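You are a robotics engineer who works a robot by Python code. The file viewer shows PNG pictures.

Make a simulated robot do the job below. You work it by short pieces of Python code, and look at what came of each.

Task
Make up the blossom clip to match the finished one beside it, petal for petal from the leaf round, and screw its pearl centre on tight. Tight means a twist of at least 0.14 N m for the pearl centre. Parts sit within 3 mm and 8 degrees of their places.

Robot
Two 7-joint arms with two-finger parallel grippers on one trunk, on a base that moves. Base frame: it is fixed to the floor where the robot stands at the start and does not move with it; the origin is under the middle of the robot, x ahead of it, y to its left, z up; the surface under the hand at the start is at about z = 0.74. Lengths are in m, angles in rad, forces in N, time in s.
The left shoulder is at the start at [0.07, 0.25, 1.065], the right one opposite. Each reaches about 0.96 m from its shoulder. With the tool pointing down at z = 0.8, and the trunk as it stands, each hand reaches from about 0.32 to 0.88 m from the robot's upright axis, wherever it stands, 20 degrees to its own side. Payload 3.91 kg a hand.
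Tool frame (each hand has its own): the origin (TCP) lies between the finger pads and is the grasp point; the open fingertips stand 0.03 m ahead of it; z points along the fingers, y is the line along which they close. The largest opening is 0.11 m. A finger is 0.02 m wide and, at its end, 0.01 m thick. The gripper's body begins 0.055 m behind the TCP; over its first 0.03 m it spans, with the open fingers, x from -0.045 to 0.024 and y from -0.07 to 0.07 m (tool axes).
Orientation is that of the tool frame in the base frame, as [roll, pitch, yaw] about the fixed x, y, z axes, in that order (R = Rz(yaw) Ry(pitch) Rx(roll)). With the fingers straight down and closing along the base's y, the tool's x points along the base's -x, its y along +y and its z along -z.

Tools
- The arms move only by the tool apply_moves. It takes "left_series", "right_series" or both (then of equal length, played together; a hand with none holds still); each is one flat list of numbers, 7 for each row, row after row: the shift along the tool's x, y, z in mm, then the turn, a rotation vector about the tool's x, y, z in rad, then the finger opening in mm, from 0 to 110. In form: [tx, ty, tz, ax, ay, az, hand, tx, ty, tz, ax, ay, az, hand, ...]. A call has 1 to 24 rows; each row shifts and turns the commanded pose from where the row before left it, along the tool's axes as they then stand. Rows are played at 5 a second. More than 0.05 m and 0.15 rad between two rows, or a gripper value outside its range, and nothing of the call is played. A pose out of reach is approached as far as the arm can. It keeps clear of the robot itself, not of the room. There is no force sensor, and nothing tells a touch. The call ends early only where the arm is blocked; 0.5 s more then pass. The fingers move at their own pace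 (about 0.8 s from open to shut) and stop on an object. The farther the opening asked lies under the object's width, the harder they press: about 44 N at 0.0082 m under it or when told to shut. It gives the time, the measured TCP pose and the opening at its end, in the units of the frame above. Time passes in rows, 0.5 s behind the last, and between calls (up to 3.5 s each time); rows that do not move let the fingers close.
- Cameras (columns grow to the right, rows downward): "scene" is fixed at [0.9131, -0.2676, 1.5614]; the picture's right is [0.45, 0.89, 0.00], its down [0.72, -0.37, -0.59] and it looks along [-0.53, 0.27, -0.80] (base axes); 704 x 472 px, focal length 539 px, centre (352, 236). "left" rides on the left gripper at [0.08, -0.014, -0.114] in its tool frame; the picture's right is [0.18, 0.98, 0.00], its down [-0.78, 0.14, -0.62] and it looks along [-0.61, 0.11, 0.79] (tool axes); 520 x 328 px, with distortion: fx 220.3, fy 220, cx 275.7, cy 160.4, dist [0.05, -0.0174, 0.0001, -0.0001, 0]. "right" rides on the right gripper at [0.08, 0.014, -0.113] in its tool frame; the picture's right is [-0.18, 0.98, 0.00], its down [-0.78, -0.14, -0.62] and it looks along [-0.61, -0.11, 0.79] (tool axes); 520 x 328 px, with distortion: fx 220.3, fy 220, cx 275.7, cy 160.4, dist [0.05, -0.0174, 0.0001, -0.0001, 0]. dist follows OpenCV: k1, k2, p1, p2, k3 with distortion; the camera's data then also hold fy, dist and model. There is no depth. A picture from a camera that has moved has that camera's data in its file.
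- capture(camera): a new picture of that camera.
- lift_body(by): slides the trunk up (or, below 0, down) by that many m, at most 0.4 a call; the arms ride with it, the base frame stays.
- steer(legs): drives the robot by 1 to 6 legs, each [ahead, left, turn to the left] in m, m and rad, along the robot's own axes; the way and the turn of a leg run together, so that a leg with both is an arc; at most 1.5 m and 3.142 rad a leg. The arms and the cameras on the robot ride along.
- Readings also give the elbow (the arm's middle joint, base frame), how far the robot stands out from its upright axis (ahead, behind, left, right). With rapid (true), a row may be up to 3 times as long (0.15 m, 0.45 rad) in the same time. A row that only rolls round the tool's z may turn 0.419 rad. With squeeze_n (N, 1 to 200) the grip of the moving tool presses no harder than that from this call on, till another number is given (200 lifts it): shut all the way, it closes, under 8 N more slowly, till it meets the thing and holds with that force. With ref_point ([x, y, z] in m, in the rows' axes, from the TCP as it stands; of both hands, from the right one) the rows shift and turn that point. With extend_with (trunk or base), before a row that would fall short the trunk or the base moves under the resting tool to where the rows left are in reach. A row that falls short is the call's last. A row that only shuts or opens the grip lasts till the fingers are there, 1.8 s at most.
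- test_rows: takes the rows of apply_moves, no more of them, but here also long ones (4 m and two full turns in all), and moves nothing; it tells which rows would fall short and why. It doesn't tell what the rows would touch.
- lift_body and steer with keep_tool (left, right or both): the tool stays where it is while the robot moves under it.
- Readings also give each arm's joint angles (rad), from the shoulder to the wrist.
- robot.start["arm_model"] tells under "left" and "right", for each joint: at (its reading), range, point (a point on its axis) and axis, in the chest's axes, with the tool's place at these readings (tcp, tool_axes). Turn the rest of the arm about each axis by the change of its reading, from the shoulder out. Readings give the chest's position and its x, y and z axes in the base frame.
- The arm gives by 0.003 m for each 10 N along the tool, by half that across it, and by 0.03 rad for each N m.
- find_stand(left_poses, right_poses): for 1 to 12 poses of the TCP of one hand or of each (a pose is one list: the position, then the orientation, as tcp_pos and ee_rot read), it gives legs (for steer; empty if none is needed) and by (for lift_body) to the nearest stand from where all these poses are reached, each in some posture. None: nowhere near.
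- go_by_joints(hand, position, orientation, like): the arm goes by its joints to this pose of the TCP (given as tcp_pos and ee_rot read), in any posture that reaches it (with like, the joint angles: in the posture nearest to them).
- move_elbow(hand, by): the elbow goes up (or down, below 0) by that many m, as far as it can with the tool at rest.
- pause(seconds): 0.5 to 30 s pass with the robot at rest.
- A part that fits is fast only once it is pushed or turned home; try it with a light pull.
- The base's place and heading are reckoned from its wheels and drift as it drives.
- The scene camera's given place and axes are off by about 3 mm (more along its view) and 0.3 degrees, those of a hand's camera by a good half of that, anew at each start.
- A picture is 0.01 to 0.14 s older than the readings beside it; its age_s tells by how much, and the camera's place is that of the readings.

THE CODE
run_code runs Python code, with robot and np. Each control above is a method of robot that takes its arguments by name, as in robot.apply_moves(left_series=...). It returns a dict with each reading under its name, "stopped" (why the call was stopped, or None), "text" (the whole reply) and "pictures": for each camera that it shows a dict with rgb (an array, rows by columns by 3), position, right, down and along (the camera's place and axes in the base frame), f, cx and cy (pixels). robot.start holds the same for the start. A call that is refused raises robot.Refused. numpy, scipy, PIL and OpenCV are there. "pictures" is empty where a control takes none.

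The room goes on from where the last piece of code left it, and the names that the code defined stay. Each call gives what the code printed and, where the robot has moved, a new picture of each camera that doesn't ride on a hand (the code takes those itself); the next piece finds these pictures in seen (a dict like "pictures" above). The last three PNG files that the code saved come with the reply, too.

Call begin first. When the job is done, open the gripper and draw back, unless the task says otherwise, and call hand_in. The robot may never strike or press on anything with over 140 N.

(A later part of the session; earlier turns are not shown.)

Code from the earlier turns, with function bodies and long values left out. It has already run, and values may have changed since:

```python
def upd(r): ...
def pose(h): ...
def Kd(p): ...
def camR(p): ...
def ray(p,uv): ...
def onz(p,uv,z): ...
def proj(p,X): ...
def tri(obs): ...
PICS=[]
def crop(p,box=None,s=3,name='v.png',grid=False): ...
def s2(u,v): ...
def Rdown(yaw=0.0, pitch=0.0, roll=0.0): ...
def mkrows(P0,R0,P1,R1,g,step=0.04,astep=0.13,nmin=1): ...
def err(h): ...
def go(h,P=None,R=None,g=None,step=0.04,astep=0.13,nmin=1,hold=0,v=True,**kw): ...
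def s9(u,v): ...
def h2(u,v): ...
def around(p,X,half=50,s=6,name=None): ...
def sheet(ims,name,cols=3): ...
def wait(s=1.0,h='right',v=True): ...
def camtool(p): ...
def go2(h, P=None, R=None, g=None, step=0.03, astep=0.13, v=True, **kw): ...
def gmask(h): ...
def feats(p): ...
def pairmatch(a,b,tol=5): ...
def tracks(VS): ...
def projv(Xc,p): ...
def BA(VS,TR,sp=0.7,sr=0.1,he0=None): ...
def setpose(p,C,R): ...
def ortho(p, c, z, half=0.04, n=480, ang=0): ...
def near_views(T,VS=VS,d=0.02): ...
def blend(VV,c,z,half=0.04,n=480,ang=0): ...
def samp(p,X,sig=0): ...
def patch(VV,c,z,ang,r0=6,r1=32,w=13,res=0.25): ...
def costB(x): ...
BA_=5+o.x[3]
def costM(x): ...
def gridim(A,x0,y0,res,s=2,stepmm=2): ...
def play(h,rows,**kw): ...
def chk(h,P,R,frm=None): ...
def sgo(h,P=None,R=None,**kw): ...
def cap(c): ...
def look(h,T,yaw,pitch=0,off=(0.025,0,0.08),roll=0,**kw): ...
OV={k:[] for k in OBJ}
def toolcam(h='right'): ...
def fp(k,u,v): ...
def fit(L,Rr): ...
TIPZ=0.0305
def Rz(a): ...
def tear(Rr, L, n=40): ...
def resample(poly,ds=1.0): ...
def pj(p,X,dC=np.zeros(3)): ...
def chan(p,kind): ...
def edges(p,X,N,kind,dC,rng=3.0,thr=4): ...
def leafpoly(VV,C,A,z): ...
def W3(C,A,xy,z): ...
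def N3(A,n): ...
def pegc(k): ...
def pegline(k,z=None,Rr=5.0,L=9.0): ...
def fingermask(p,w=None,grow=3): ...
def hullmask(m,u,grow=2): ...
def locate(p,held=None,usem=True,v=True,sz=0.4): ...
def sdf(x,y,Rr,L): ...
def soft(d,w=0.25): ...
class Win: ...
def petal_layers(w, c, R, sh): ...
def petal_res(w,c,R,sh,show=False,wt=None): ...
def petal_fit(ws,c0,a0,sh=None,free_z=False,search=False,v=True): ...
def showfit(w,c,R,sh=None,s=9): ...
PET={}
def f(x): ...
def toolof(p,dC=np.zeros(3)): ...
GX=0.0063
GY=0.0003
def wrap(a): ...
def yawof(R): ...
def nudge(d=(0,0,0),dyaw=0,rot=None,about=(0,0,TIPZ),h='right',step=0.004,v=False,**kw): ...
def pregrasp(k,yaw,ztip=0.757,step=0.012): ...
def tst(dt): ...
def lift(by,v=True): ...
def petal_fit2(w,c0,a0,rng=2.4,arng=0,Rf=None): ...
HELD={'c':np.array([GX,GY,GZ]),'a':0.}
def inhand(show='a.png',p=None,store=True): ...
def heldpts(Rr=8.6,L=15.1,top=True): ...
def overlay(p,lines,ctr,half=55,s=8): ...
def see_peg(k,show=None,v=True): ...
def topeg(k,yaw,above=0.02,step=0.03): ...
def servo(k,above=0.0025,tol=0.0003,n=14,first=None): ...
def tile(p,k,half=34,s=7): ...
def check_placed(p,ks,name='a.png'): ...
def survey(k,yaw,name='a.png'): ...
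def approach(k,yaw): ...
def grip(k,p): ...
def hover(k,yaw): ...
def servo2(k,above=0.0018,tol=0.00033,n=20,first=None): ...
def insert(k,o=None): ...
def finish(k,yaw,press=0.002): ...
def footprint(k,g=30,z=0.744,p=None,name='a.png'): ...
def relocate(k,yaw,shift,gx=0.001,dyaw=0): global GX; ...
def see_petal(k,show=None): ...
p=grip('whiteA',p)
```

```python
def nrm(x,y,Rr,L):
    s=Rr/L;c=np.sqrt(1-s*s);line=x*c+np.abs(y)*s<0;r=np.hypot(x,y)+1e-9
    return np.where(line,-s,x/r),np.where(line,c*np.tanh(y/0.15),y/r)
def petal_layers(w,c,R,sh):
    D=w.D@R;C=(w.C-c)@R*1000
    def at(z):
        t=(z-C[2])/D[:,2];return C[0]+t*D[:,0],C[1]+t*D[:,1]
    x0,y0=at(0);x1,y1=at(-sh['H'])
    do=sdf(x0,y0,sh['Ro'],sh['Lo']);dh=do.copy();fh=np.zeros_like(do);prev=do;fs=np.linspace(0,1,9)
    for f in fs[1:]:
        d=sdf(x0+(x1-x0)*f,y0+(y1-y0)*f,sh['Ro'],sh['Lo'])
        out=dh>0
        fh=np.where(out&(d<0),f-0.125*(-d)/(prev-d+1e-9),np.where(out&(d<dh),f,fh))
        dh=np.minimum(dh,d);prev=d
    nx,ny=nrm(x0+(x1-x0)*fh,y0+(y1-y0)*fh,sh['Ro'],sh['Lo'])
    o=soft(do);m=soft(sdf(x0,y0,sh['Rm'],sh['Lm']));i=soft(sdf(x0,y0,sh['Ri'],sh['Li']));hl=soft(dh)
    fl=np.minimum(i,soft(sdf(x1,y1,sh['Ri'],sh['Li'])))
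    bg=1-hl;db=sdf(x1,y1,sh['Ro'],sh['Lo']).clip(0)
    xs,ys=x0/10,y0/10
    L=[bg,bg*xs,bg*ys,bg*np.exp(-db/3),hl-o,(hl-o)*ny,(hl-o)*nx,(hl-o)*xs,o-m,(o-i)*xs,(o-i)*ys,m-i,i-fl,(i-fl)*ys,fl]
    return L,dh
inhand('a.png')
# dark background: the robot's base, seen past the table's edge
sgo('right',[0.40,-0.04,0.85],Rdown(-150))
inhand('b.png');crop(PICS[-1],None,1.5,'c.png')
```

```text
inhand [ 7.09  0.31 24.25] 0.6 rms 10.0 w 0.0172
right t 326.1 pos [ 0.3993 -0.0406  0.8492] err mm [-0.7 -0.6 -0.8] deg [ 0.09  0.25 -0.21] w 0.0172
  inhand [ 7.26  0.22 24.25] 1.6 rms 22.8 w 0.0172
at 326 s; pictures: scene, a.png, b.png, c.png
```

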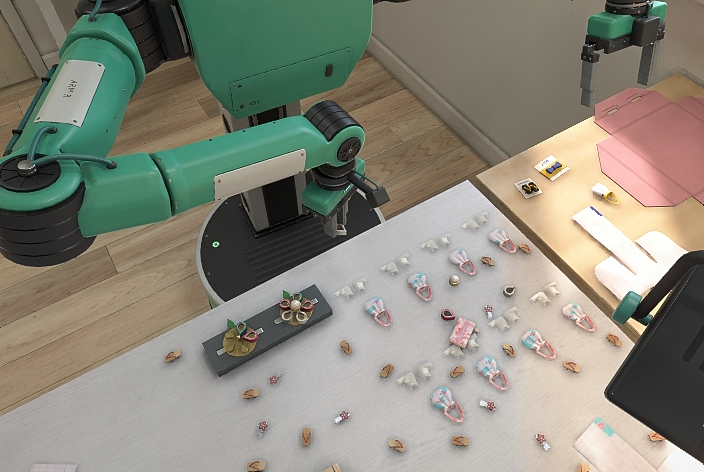

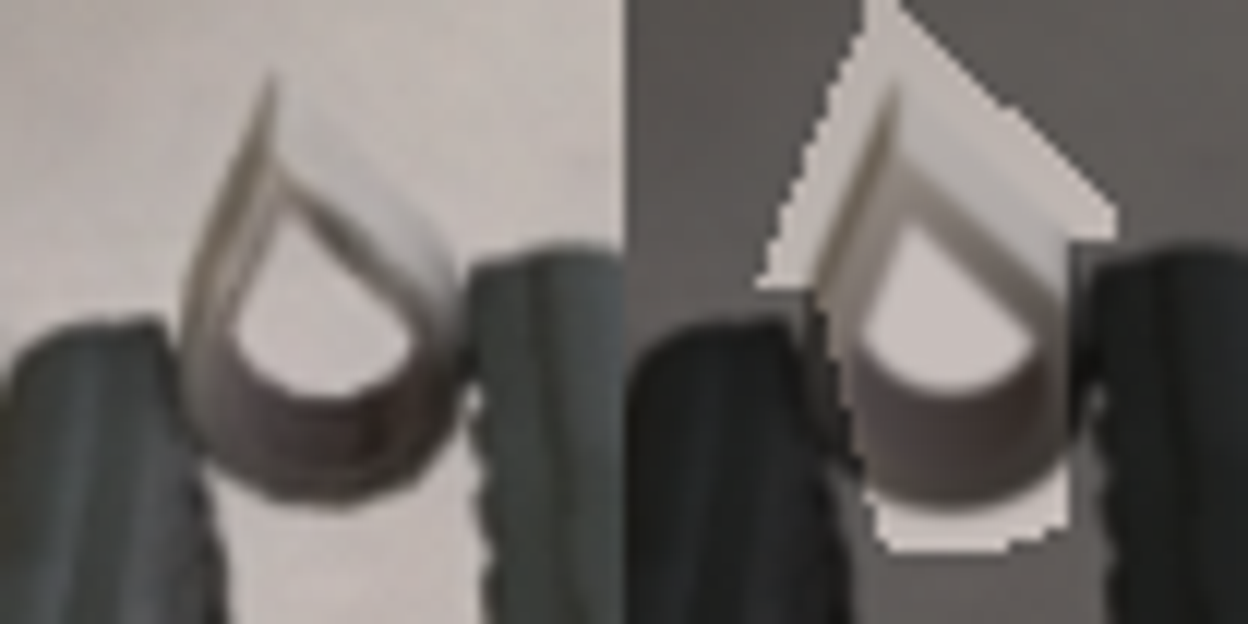

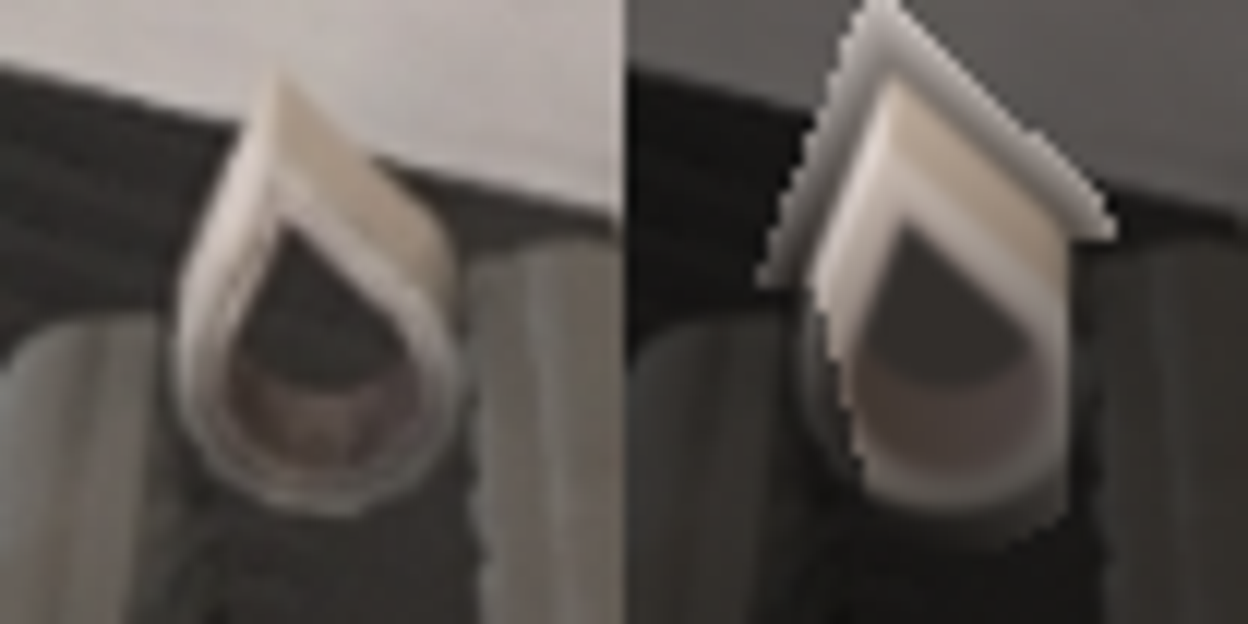

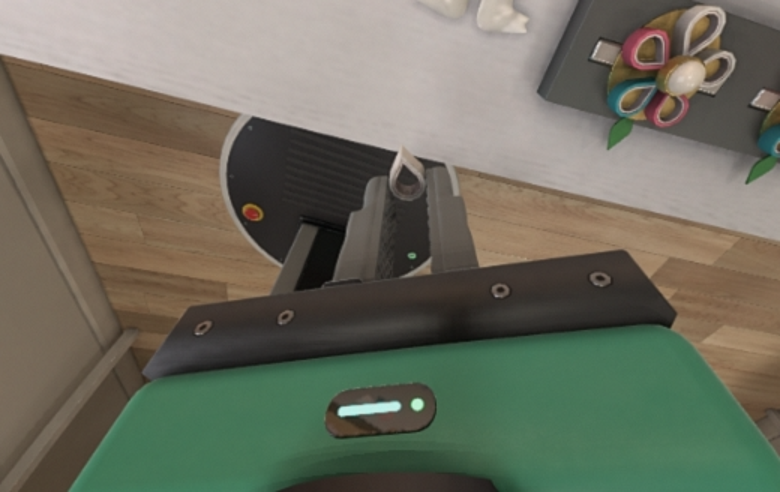

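```python
HELD.update(c=np.array([0.0071,0.0003,HELD['c'][2]]),a=0.7)
sgo('right',[0.47,-0.14,0.86],Rdown(-60))
o=hover(0,BA_)
```

```text
right t 330.5 pos [ 0.4668 -0.1405  0.8599] err mm [-3.2 -0.5 -0.1] deg [-0.29 -0.06 -0.25] w 0.0172
right t 333.8 pos [ 0.5177 -0.2566  0.8415] err mm [-2.91  0.46 -1.59] deg [-0.17  0.27 -0.57] w 0.0172
right t 335.6 pos [ 0.5171 -0.2573  0.8098] err mm [-3.51 -0.24 -3.29] deg [-0.17  0.27 -0.57] w 0.0172
  need(tool xy) [-3.11  0.53] above peg 12.09 dyaw 0.5 tilt [ 0.11 -0.27] dC [ 0.23 -1.03  0.2 ] w 0.0172
  need(tool xy) [0.5  1.63] above peg 9.62 dyaw -0.3 tilt [0.27 0.09] dC [-0.1  -0.07  0.16] w 0.0172
  need(tool xy) [-0.76  0.18] above peg 7.85 dyaw -0.3 tilt [0.29 0.1 ] dC [-0.87  0.03  0.16] w 0.0172
  need(tool xy) [ 0.06 -0.19] above peg 6.98 dyaw -0.3 tilt [0.27 0.11] dC [-0.05 -0.5   0.28] w 0.0172
  need(tool xy) [ 0.07 -0.14] above peg 6.98 dyaw -0.3 tilt [0.27 0.11] dC [-0.03 -0.5   0.29] w 0.0172
  need(tool xy) [ 0.08 -0.14] above peg 6.92 dyaw -0.3 tilt [0.27 0.11] dC [-0.02 -0.5   0.22] w 0.0172
at 340 s; pictures: scene, a.png
```

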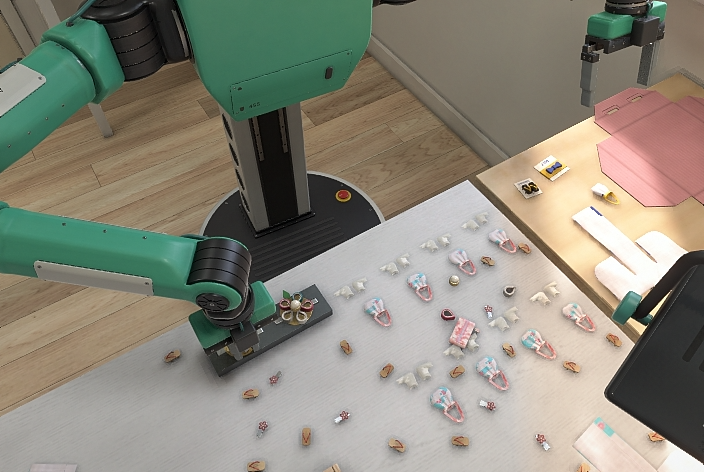

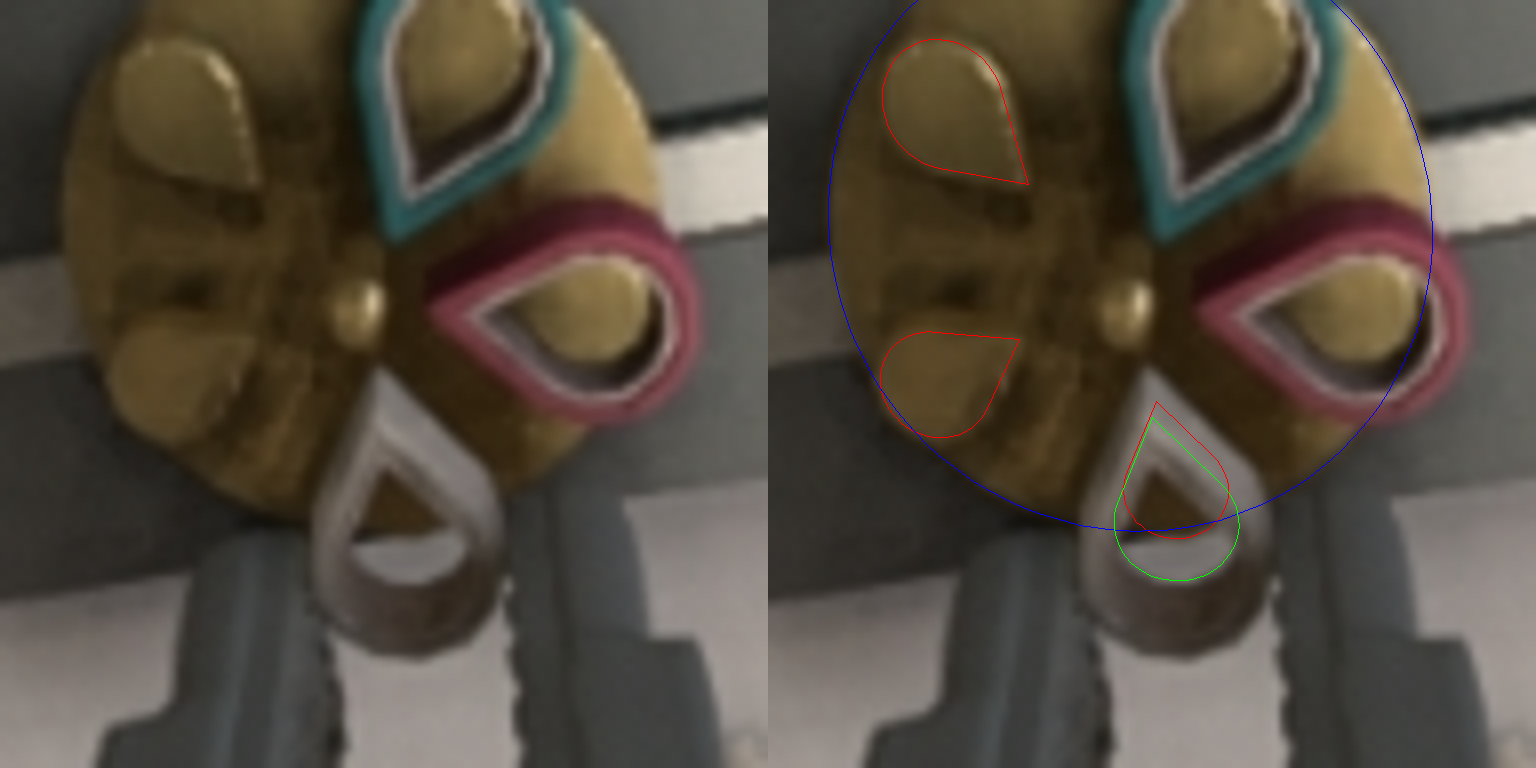

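```python
o=insert(0,o)
```

```text
need(tool xy) [ 0.37 -0.06] above peg 2.88 dyaw -0.4 tilt [0.25 0.16] dC [-0.27 -0.55  0.11] w 0.0172
  need(tool xy) [-0.26 -0.05] above peg 2.09 dyaw -0.2 tilt [0.3 0.1] dC [-0.61 -0.32 -0.04] w 0.0172
lift -0.0040903942274410614 t 342.6 chest [0.0026, 0.0002, 1.0555] pos [ 0.5198 -0.256   0.7963] err [-3.49 -0.99  0.29] None
  need(tool xy) [-0.26 -0.18] above peg -0.88 dyaw -0.3 tilt [0.3  0.22] dC [-0.03 -0.65  0.03] w 0.0172
at 343 s; pictures: scene, a.png
```

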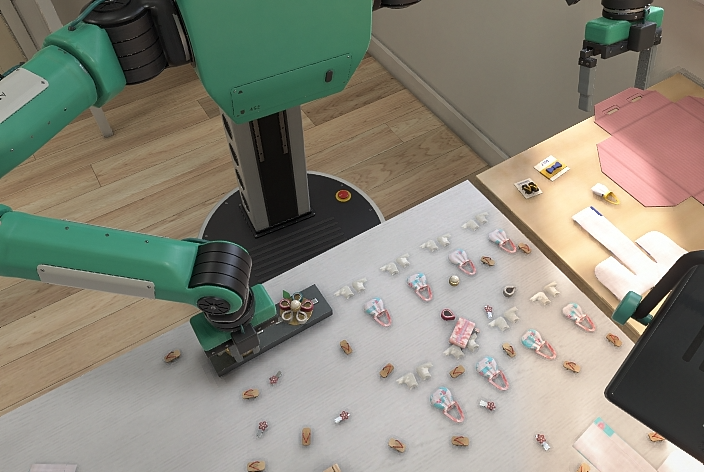

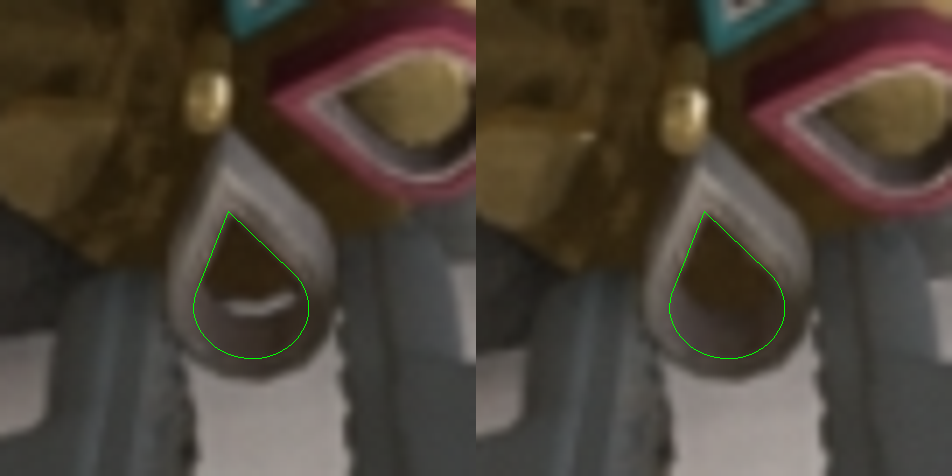

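```python
lift(-0.0015);p,e,da,tilt=see_peg(0);ims=[tile(p,0)]
if -e[2]<-0.0018:
    lift(-(-e[2]+0.0045+0.001));p,e,da,tilt=see_peg(0);ims.append(tile(p,0))
sheet(ims,'a.png')
```

```text
lift -0.0015 t 343.4 chest [0.0018, 0.0009, 1.0511] pos [ 0.5199 -0.2574  0.7935] err [-3.39 -2.39 -1.01] None
  need(tool xy) [-0.17 -0.33] above peg -4.06 dyaw -0.3 tilt [-0.12  0.23] dC [-0.28  0.04  0.17] w 0.0172
lift -0.0014415808801307387 t 344.1 chest [0.0019, 0.0011, 1.0511] pos [ 0.5214 -0.2566  0.7929] err [-1.89 -1.59 -0.17] None
  need(tool xy) [ 0.32 -0.01] above peg -4.82 dyaw -0.4 tilt [-0.15  0.21] dC [-0.38 -0.27  0.2 ] w 0.0172
at 344 s; pictures: scene, a.png
```

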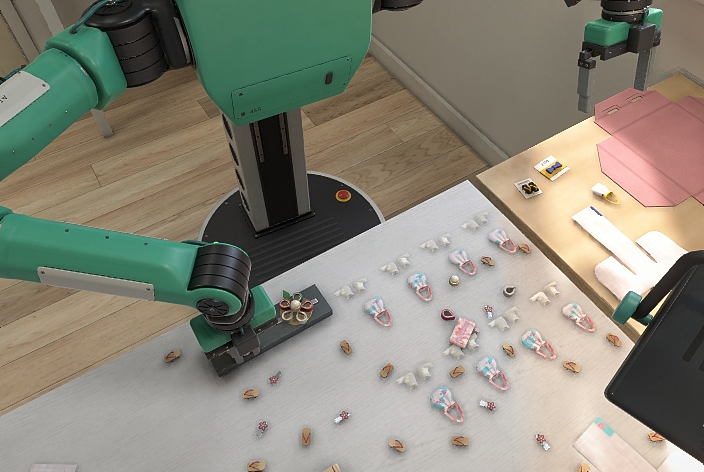

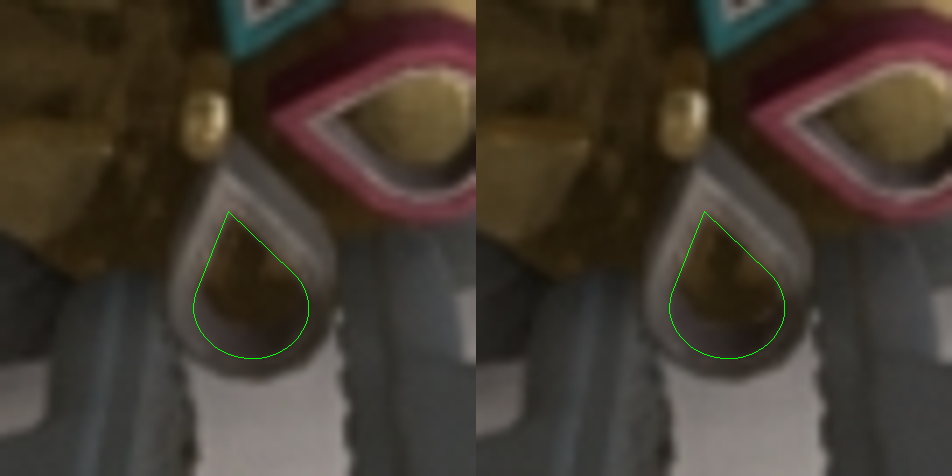

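```python
p=finish(0,0)
sgo('right',[0.54,-0.15,0.87],Rdown(-40))
survey('whiteB',-88,'b.png');footprint('whiteB',name='c.png')
```

```text
lift -0.002 t 344.9 chest [0.0017, 0.0011, 1.0512] pos [ 0.5214 -0.2561  0.7926] err [-1.89 -1.09  1.53] None
  need(tool xy) [ 0.36 -0.46] above peg -4.83 dyaw -0.3 tilt [-0.04  0.17] dC [-0.43 -1.08  0.19] w 0.0172
lift 0.0025 t 345.4 chest [0.002, 0.0011, 1.0511] pos [ 0.5209 -0.2562  0.7927] err [-2.39 -1.19 -0.87] None
  need(tool xy) [-0.1  -0.48] above peg -4.74 dyaw -0.4 tilt [-0.11  0.15] dC [-0.35 -1.06  0.14] w 0.0172
right t 346.4 pos [ 0.5204 -0.2563  0.7937] err mm [-2.89 -1.29  0.13] deg [-0.04  0.07 -0.18] w 0.024
lift 0.0125 t 347.4 chest [0.0036, 0.0009, 1.0636] pos [ 0.5198 -0.2558  0.8056] err [-3.49 -0.79 -0.47] None
right t 350.0 pos [ 0.514  -0.2609  0.8386] err mm [-4.1  -1.67 -0.44] deg [-0.21 -0.06 -0.09] w 0.0401
  locate d [0.85 0.07 0.16] n 117 med 0.14
  peg 2 off [-0.16  0.27] deg 2.0 rms 15.2
  peg 1 off [0.1  0.34] deg -2.8 rms 18.7
  peg 0 off [-0.3   0.51] deg -1.3 rms 14.7
right t 352.8 pos [ 0.5386 -0.1515  0.8703] err mm [-1.4 -1.5  0.3] deg [-0.16  0.21 -0.2 ] w 0.0401
right t 357.1 pos [0.6085 0.1759 0.8281] err mm [-0.79 -1.69 -1.3 ] deg [-0.06  0.2   0.02] w 0.0307
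survey whiteB [608.85 192.21 749.4 ] -90.6 8.3 moved [-0.7 -0.1  0. ]
at 358 s; pictures: scene, a.png, b.png, c.png
```

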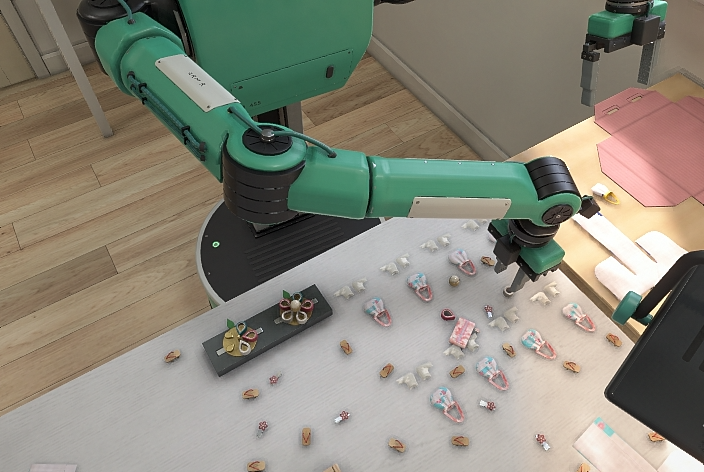

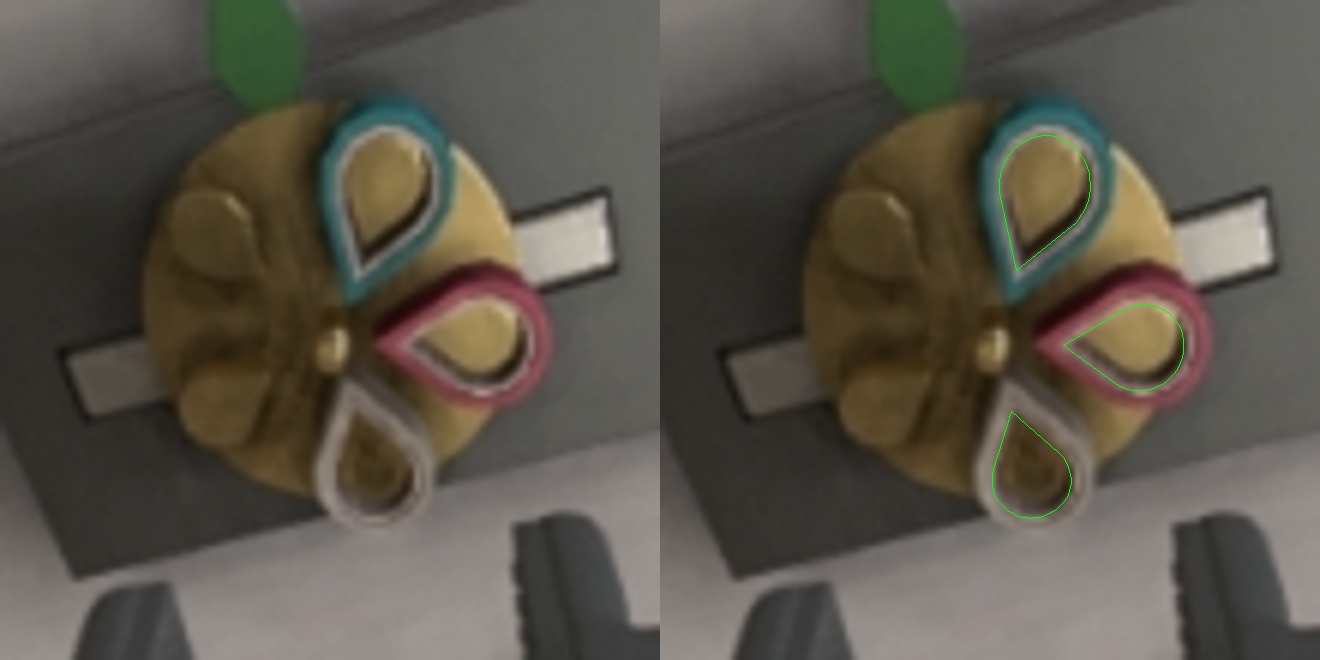

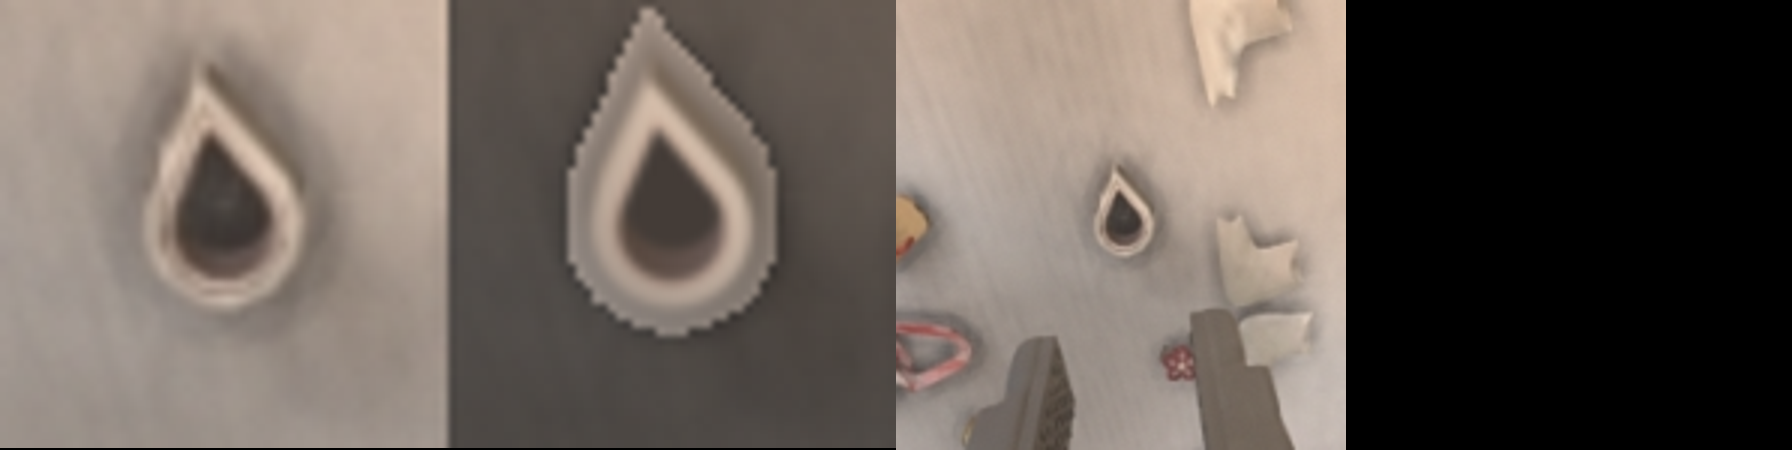

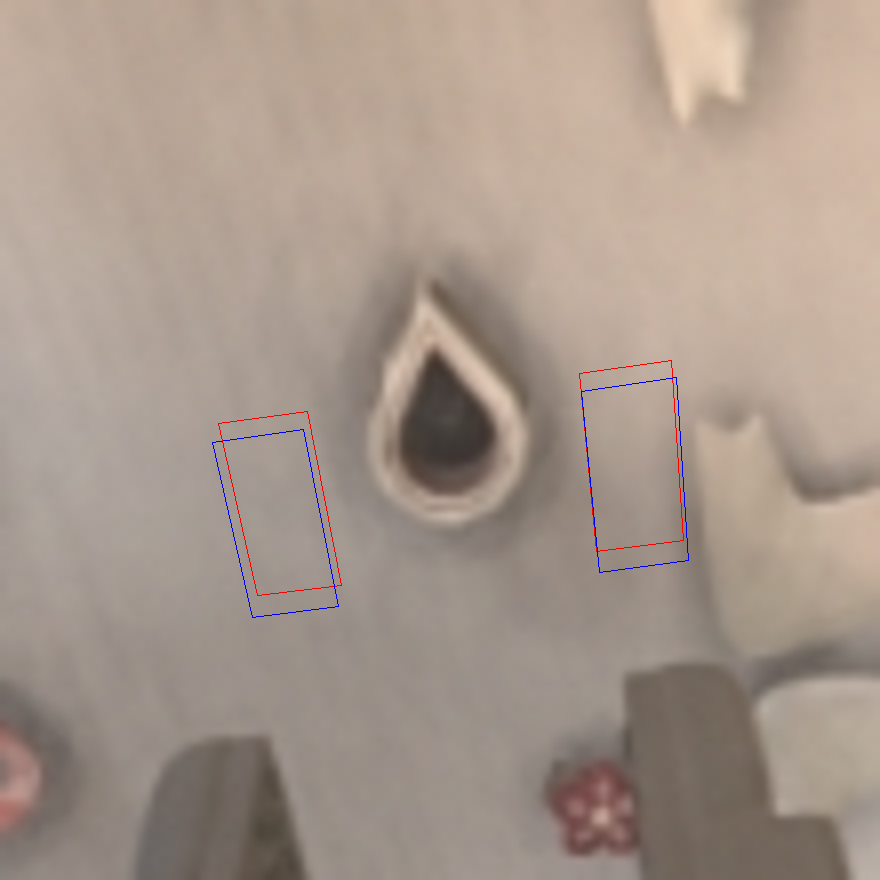

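```python
OPEN=26
def pregrasp(k,yaw,ztip=0.757,step=0.012):
    c,a=PET[k];R=Rdown(yaw)
    sgo('right',np.r_[c[:2],ztip]-R@[GX,GY,TIPZ],R,g=OPEN,step=step)
def approach(k,yaw):
    pregrasp(k,yaw,0.775)
    p,c,a,d,dy,zt,tilt=see_petal(k)
    nudge(d+[0,0,0.761-zt],dy,rot=tilt*0.6,step=0.004)
    for i in range(4):
        p,c,a,d,dy,zt,tilt=see_petal(k)
        if np.linalg.norm(d)<0.001 and i>0:break
        nudge(d*0.7+[0,0,0.756-zt],dy*0.7,step=0.003)
    assert np.linalg.norm(d)<0.002
    nudge(d*0.5+[0,0,0.7475-zt],0,step=0.003)
    p,c,a,d,dy,zt,tilt=see_petal(k)
    nudge(d*0.6+[0,0,0.7430-zt],dy*0.7,step=0.002);wait(0.5,v=False)
    for i in range(8):
        p,c,a,d,dy,zt,tilt=see_petal(k,'a.png')
        q=toolof(p)[1].T@d
        if -0.0005<q[0]<0.0006 and abs(q[1])<0.0008 and abs(zt-0.7428)<0.001 and abs(dy)<1.2:break
        nudge(d*0.6+[0,0,(0.7428-zt)*0.6],dy*0.7 if abs(dy)>0.7 else 0,step=0.001);wait(0.5,v=False)
    return p
p=approach('whiteB',-90)
p=grip('whiteB',p)
```

```text
right t 359.7 pos [0.6083 0.185  0.8041] err mm [-0.25 -0.91 -1.4 ] deg [-0.17  0.38 -0.05] w 0.0278
  petal [609.34 192.2  749.4 ] -90.9 rms 7.6 in tool [ 7.24  1.47 54.67] dyaw -0.9 tipz 773.61 tilt [ 0.19 -0.33  0.  ]
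  petal [609.41 192.15 749.4 ] -91.3 rms 8.4 in tool [ 5.75  1.72 43.11] dyaw -0.3 tipz 762.01 tilt [0.06 0.11 0.  ]
  petal [609.52 192.81 749.4 ] -90.5 rms 8.2 in tool [ 5.8  -0.77 36.59] dyaw 0.5 tipz 755.51 tilt [0.11 0.21 0.  ]
  petal [608.52 191.42 749.4 ] -90.1 rms 7.7 in tool [ 6.14  0.06 36.55] dyaw 0.9 tipz 755.46 tilt [0.11 0.19 0.  ]
  petal [609.91 192.5  749.4 ] -90.2 rms 8.7 in tool [ 6.8   0.7  28.77] dyaw 0.8 tipz 747.67 tilt [0.04 0.17 0.  ]
  petal [609.7  192.66 749.4 ] -89.8 rms 11.0 in tool [ 7.12  0.22 24.72] dyaw 0.7 tipz 743.64 tilt [0.18 0.21 0.  ]
  petal [609.69 192.44 749.4 ] -90.7 rms 11.7 in tool [ 6.23  0.67 23.82] dyaw -0.8 tipz 742.73 tilt [0.17 0.08 0.  ]
  wait t 369.9 pos [0.609  0.1854 0.774 ] err [-0.93 -1.36 -0.24] [ 0.11  0.05 -0.44] w 0.0169 chest [0.0022, 0.0025, 1.0657]
z 0.02381710021887229 0.024634407806183815
right t 372.9 pos [0.6085 0.1843 0.8406] err mm [-1.43 -2.46 -0.64] deg [ 0.11  0.05 -0.44] w 0.0169
  inhand [ 5.95  0.11 24.39] 0.2 rms 6.4 w 0.0169
at 373 s; pictures: scene, a.png, b.png
```

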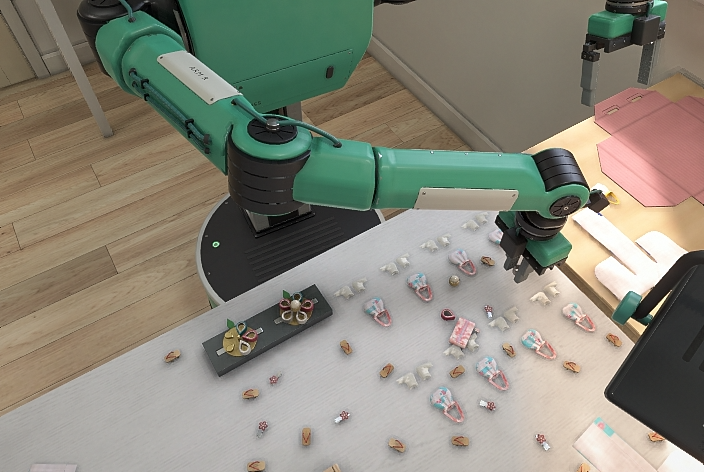

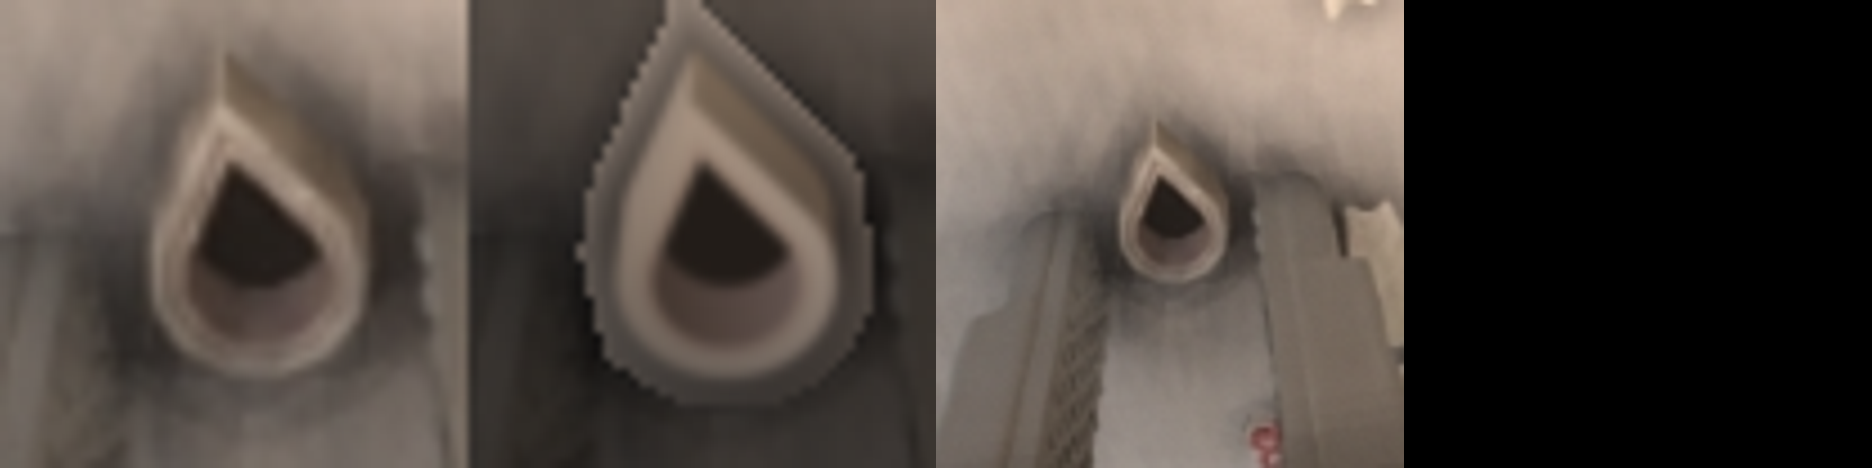

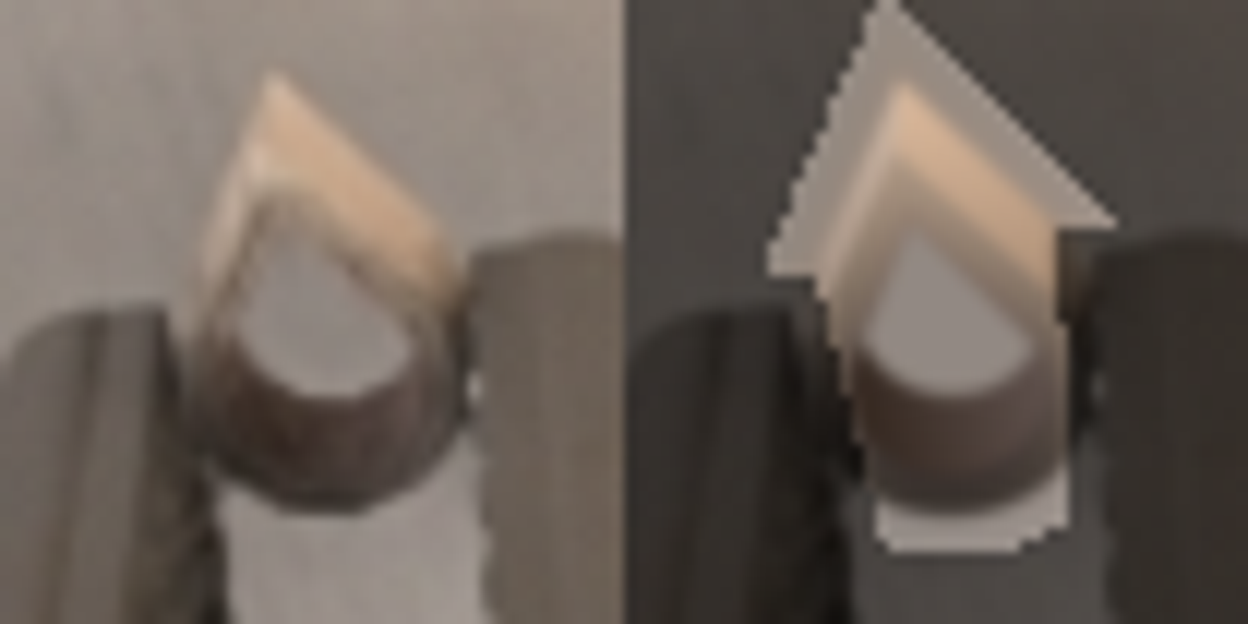

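```python
HELD['c'][1]=0.0002
sgo('right',[0.53,-0.15,0.865],Rdown(-70))
o=hover(4,BA_-72)
```

```text
right t 377.2 pos [ 0.528  -0.1496  0.865 ] err mm [-2.   0.4  0. ] deg [-0.05  0.14 -0.34] w 0.0169
right t 379.3 pos [ 0.5    -0.2847  0.8428] err mm [-3.37 -1.09 -0.43] deg [-0.28  0.36 -0.23] w 0.0169
right t 381.0 pos [ 0.5    -0.2849  0.8125] err mm [-3.37 -1.29 -0.73] deg [ 0.05  0.18 -0.12] w 0.0169
  need(tool xy) [-0.23  3.49] above peg 13.98 dyaw 0.1 tilt [-0.1  -0.25] dC [-0.18 -0.03 -0.08] w 0.0169
  need(tool xy) [-0.11 -0.46] above peg 9.7 dyaw 0.1 tilt [0.12 0.17] dC [-0.33  0.25 -0.28] w 0.0169
  need(tool xy) [ 0.52 -0.01] above peg 5.88 dyaw 0.1 tilt [0.17 0.12] dC [-0.12  0.13 -0.16] w 0.0169
  need(tool xy) [ 0.5  -0.01] above peg 5.87 dyaw 0.1 tilt [0.17 0.13] dC [-0.13  0.14 -0.17] w 0.0169
  need(tool xy) [ 0.49 -0.02] above peg 5.9 dyaw 0.1 tilt [0.17 0.13] dC [-0.12  0.16 -0.15] w 0.0169
at 385 s; pictures: scene, a.png
```

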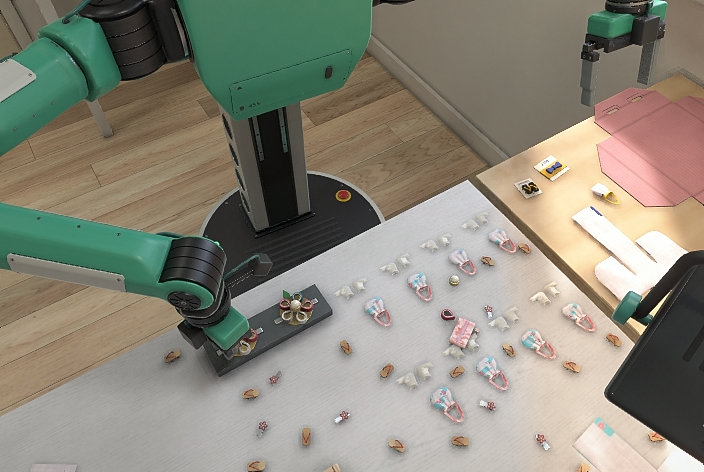

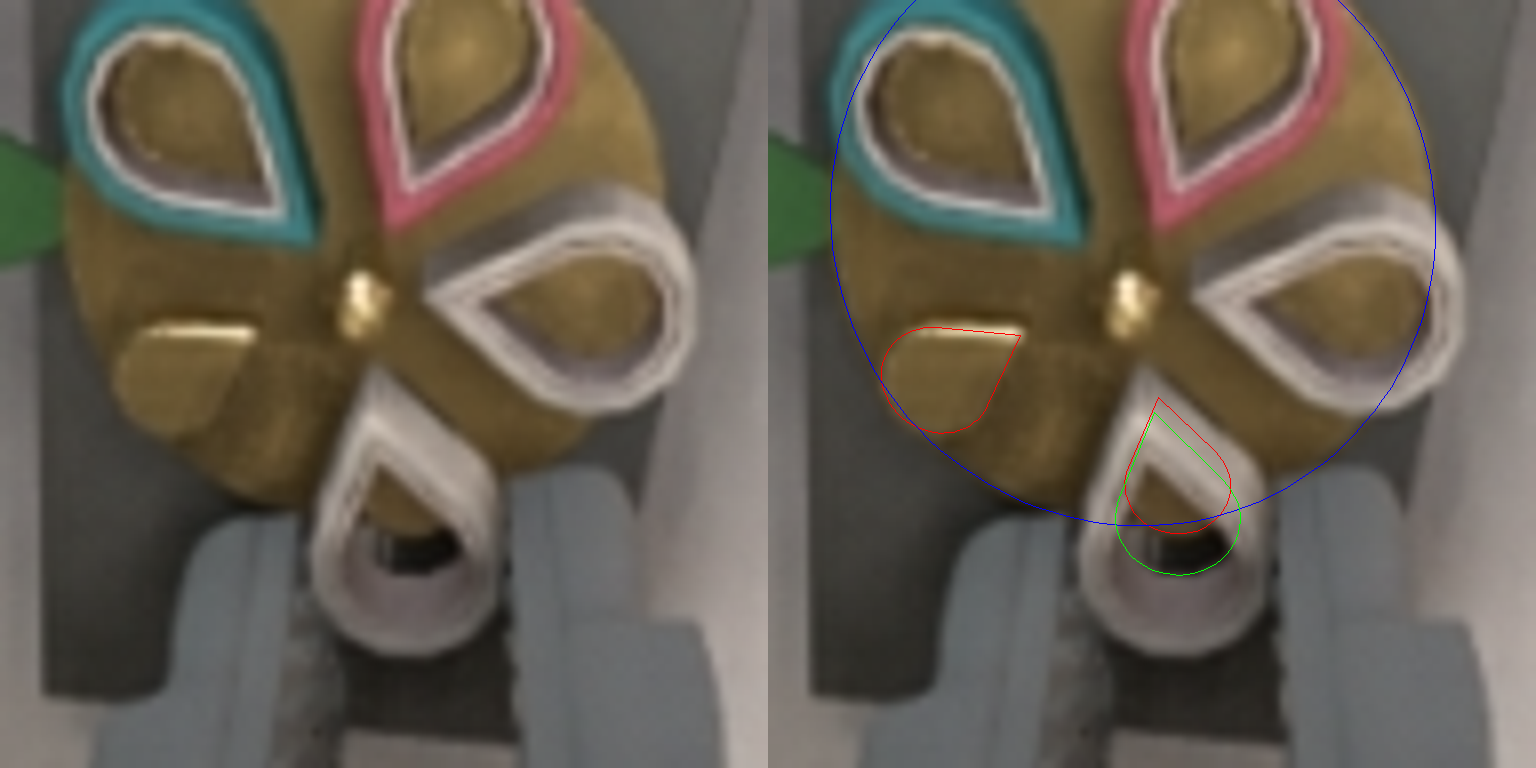

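```python
o=insert(4,o)
```

```text
need(tool xy) [-0.07  0.5 ] above peg 1.88 dyaw 0.1 tilt [0.13 0.16] dC [-0.63 -0.49 -0.06] w 0.0169
  need(tool xy) [0.07 0.37] above peg 1.83 dyaw 0.1 tilt [0.13 0.17] dC [-0.63 -0.47 -0.07] w 0.0169
  need(tool xy) [0.06 0.35] above peg 1.83 dyaw 0.1 tilt [0.13 0.17] dC [-0.61 -0.46 -0.07] w 0.0169
  need(tool xy) [ 0.17 -0.54] above peg 0.96 dyaw 0.2 tilt [0.16 0.17] dC [-1.06  0.48 -0.08] w 0.0169
  need(tool xy) [-0.01 -0.01] above peg 2.24 dyaw 0.1 tilt [0.11 0.16] dC [-1.02 -0.34 -0.04] w 0.0169
lift -0.004235802027995337 t 390.9 chest [0.0029, -0.0001, 1.0571] pos [ 0.5028 -0.2817  0.7985] err [-3.75  0.65  1.92] None
  need(tool xy) [-0.72 -0.09] above peg -0.26 dyaw 0.1 tilt [0.12 0.25] dC [ 0.26 -0.74 -0.24] w 0.0169
at 391 s; pictures: scene, a.png
```

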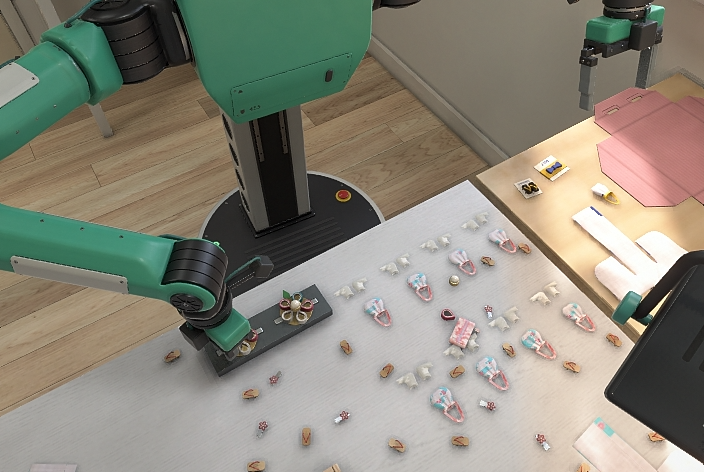

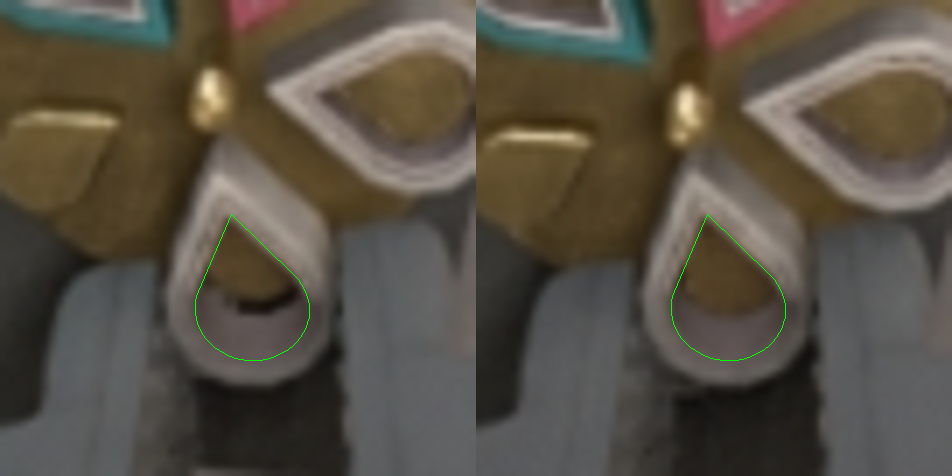

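```python
lift(0.001);p,e,da,tilt=see_peg(4);ims=[]
for i in range(4):
    if -e[2]<-0.001 or np.linalg.norm(e[:2])<0.0003:break
    nudge(np.r_[e[:2]*0.7,0],step=0.001);wait(0.5,v=False)
    p,e,da,tilt=see_peg(4);ims.append(tile(p,4))
lift(-0.0015);p,e,da,tilt=see_peg(4);ims.append(tile(p,4))
sheet(ims,'a.png')
```

```text
lift 0.001 t 391.4 chest [0.0029, -0.0002, 1.0572] pos [ 0.5027 -0.2818  0.7983] err [-3.85  0.55  0.72] None
  need(tool xy) [-0.53  0.06] above peg -0.45 dyaw 0.1 tilt [0.13 0.24] dC [ 0.26 -0.86 -0.24] w 0.0169
  need(tool xy) [-0.41  0.17] above peg -0.56 dyaw 0.1 tilt [0.16 0.18] dC [ 0.37 -0.82 -0.26] w 0.0169
  need(tool xy) [-0.3   0.16] above peg -0.68 dyaw 0.1 tilt [0.17 0.18] dC [ 0.53 -0.92 -0.28] w 0.0169
  need(tool xy) [ 0.48 -0.25] above peg -1.98 dyaw 0.1 tilt [0.11 0.18] dC [ 0.33 -0.23 -0.15] w 0.0169
lift -0.0015 t 395.3 chest [0.0029, -0.0002, 1.0572] pos [ 0.5057 -0.2831  0.795 ] err [-1.44 -0.06 -1.08] None
  need(tool xy) [ 0.27 -0.67] above peg -3.62 dyaw 0.1 tilt [0.12 0.13] dC [-1.06  0.32 -0.34] w 0.0169
at 395 s; pictures: scene, a.png
```

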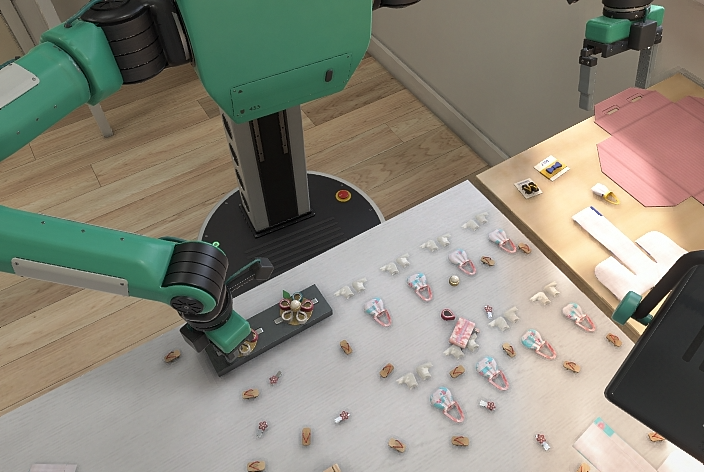

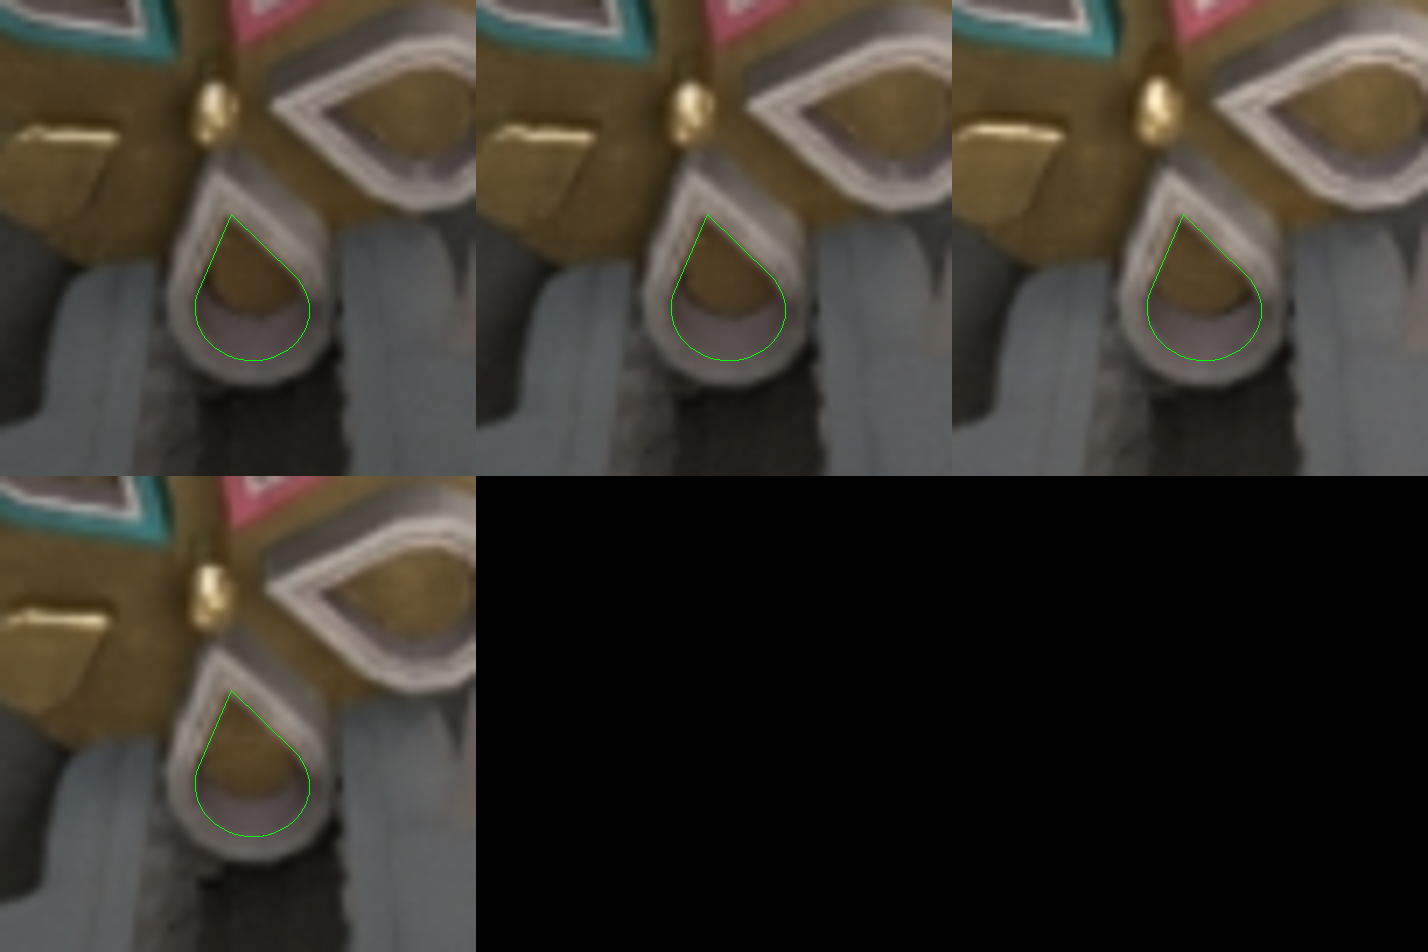

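```python
lift(-0.002);p,e,da,tilt=see_peg(4)
p=finish(4,-70)
sgo('right',[0.54,-0.15,0.87],Rdown(-110))
survey('crimB',-142,'b.png');footprint('crimB',name='c.png')
```

```text
lift -0.002 t 396.1 chest [0.0037, 0.0009, 1.0531] pos [ 0.5032 -0.2844  0.7931] err [-3.94 -1.36 -0.98] None
  need(tool xy) [0.35 0.14] above peg -5.39 dyaw 0.1 tilt [0.09 0.1 ] dC [-0.11 -0.1  -0.03] w 0.0169
lift -0.002 t 396.7 chest [0.0032, 0.001, 1.0535] pos [ 0.5035 -0.2845  0.7926] err [-3.64 -1.46  0.52] None
  need(tool xy) [ 0.62 -0.05] above peg -5.82 dyaw 0.1 tilt [0.08 0.  ] dC [-0.1  -0.21  0.06] w 0.0169
lift 0.0025 t 397.3 chest [0.0037, 0.0008, 1.0533] pos [ 0.5033 -0.2845  0.7927] err [-3.84 -1.46 -1.88] None
  need(tool xy) [0.53 0.02] above peg -5.82 dyaw 0.1 tilt [0.09 0.11] dC [-0.02 -0.12 -0.01] w 0.0168
right t 398.3 pos [ 0.5045 -0.2824  0.7932] err mm [-2.64  0.64 -1.38] deg [-0.1   0.14 -0.19] w 0.0239
lift 0.0125 t 399.2 chest [0.0039, -0.0001, 1.0653] pos [ 0.5044 -0.2838  0.806 ] err [-2.74 -0.76 -1.08] None
right t 401.6 pos [ 0.4984 -0.2855  0.8367] err mm [-3.25 -2.78 -2.34] deg [-0.14  0.05 -0.22] w 0.0399
  locate d [-0.61  0.67 -0.05] n 105 med 0.12
  peg 2 off [0.17 0.08] deg 1.5 rms 11.4
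  peg 1 off [0.01 0.15] deg -0.4 rms 13.8
  peg 0 off [-0.27  0.12] deg -1.0 rms 11.4
  peg 4 off [0.03 0.25] deg 1.1 rms 14.6
right t 404.5 pos [ 0.5372 -0.15    0.8694] err mm [-2.8  0.  -0.6] deg [-0.16  0.22 -0.33] w 0.0399
right t 407.9 pos [0.5852 0.06   0.8274] err mm [-1.05 -1.54 -2.  ] deg [ 0.08 -0.16 -0.41] w 0.0306
survey crimB [598.41  69.82 749.4 ] -142.6 7.9 moved [-0.4 -0.7  0. ]
at 408 s; pictures: scene, a.png, b.png, c.png
```

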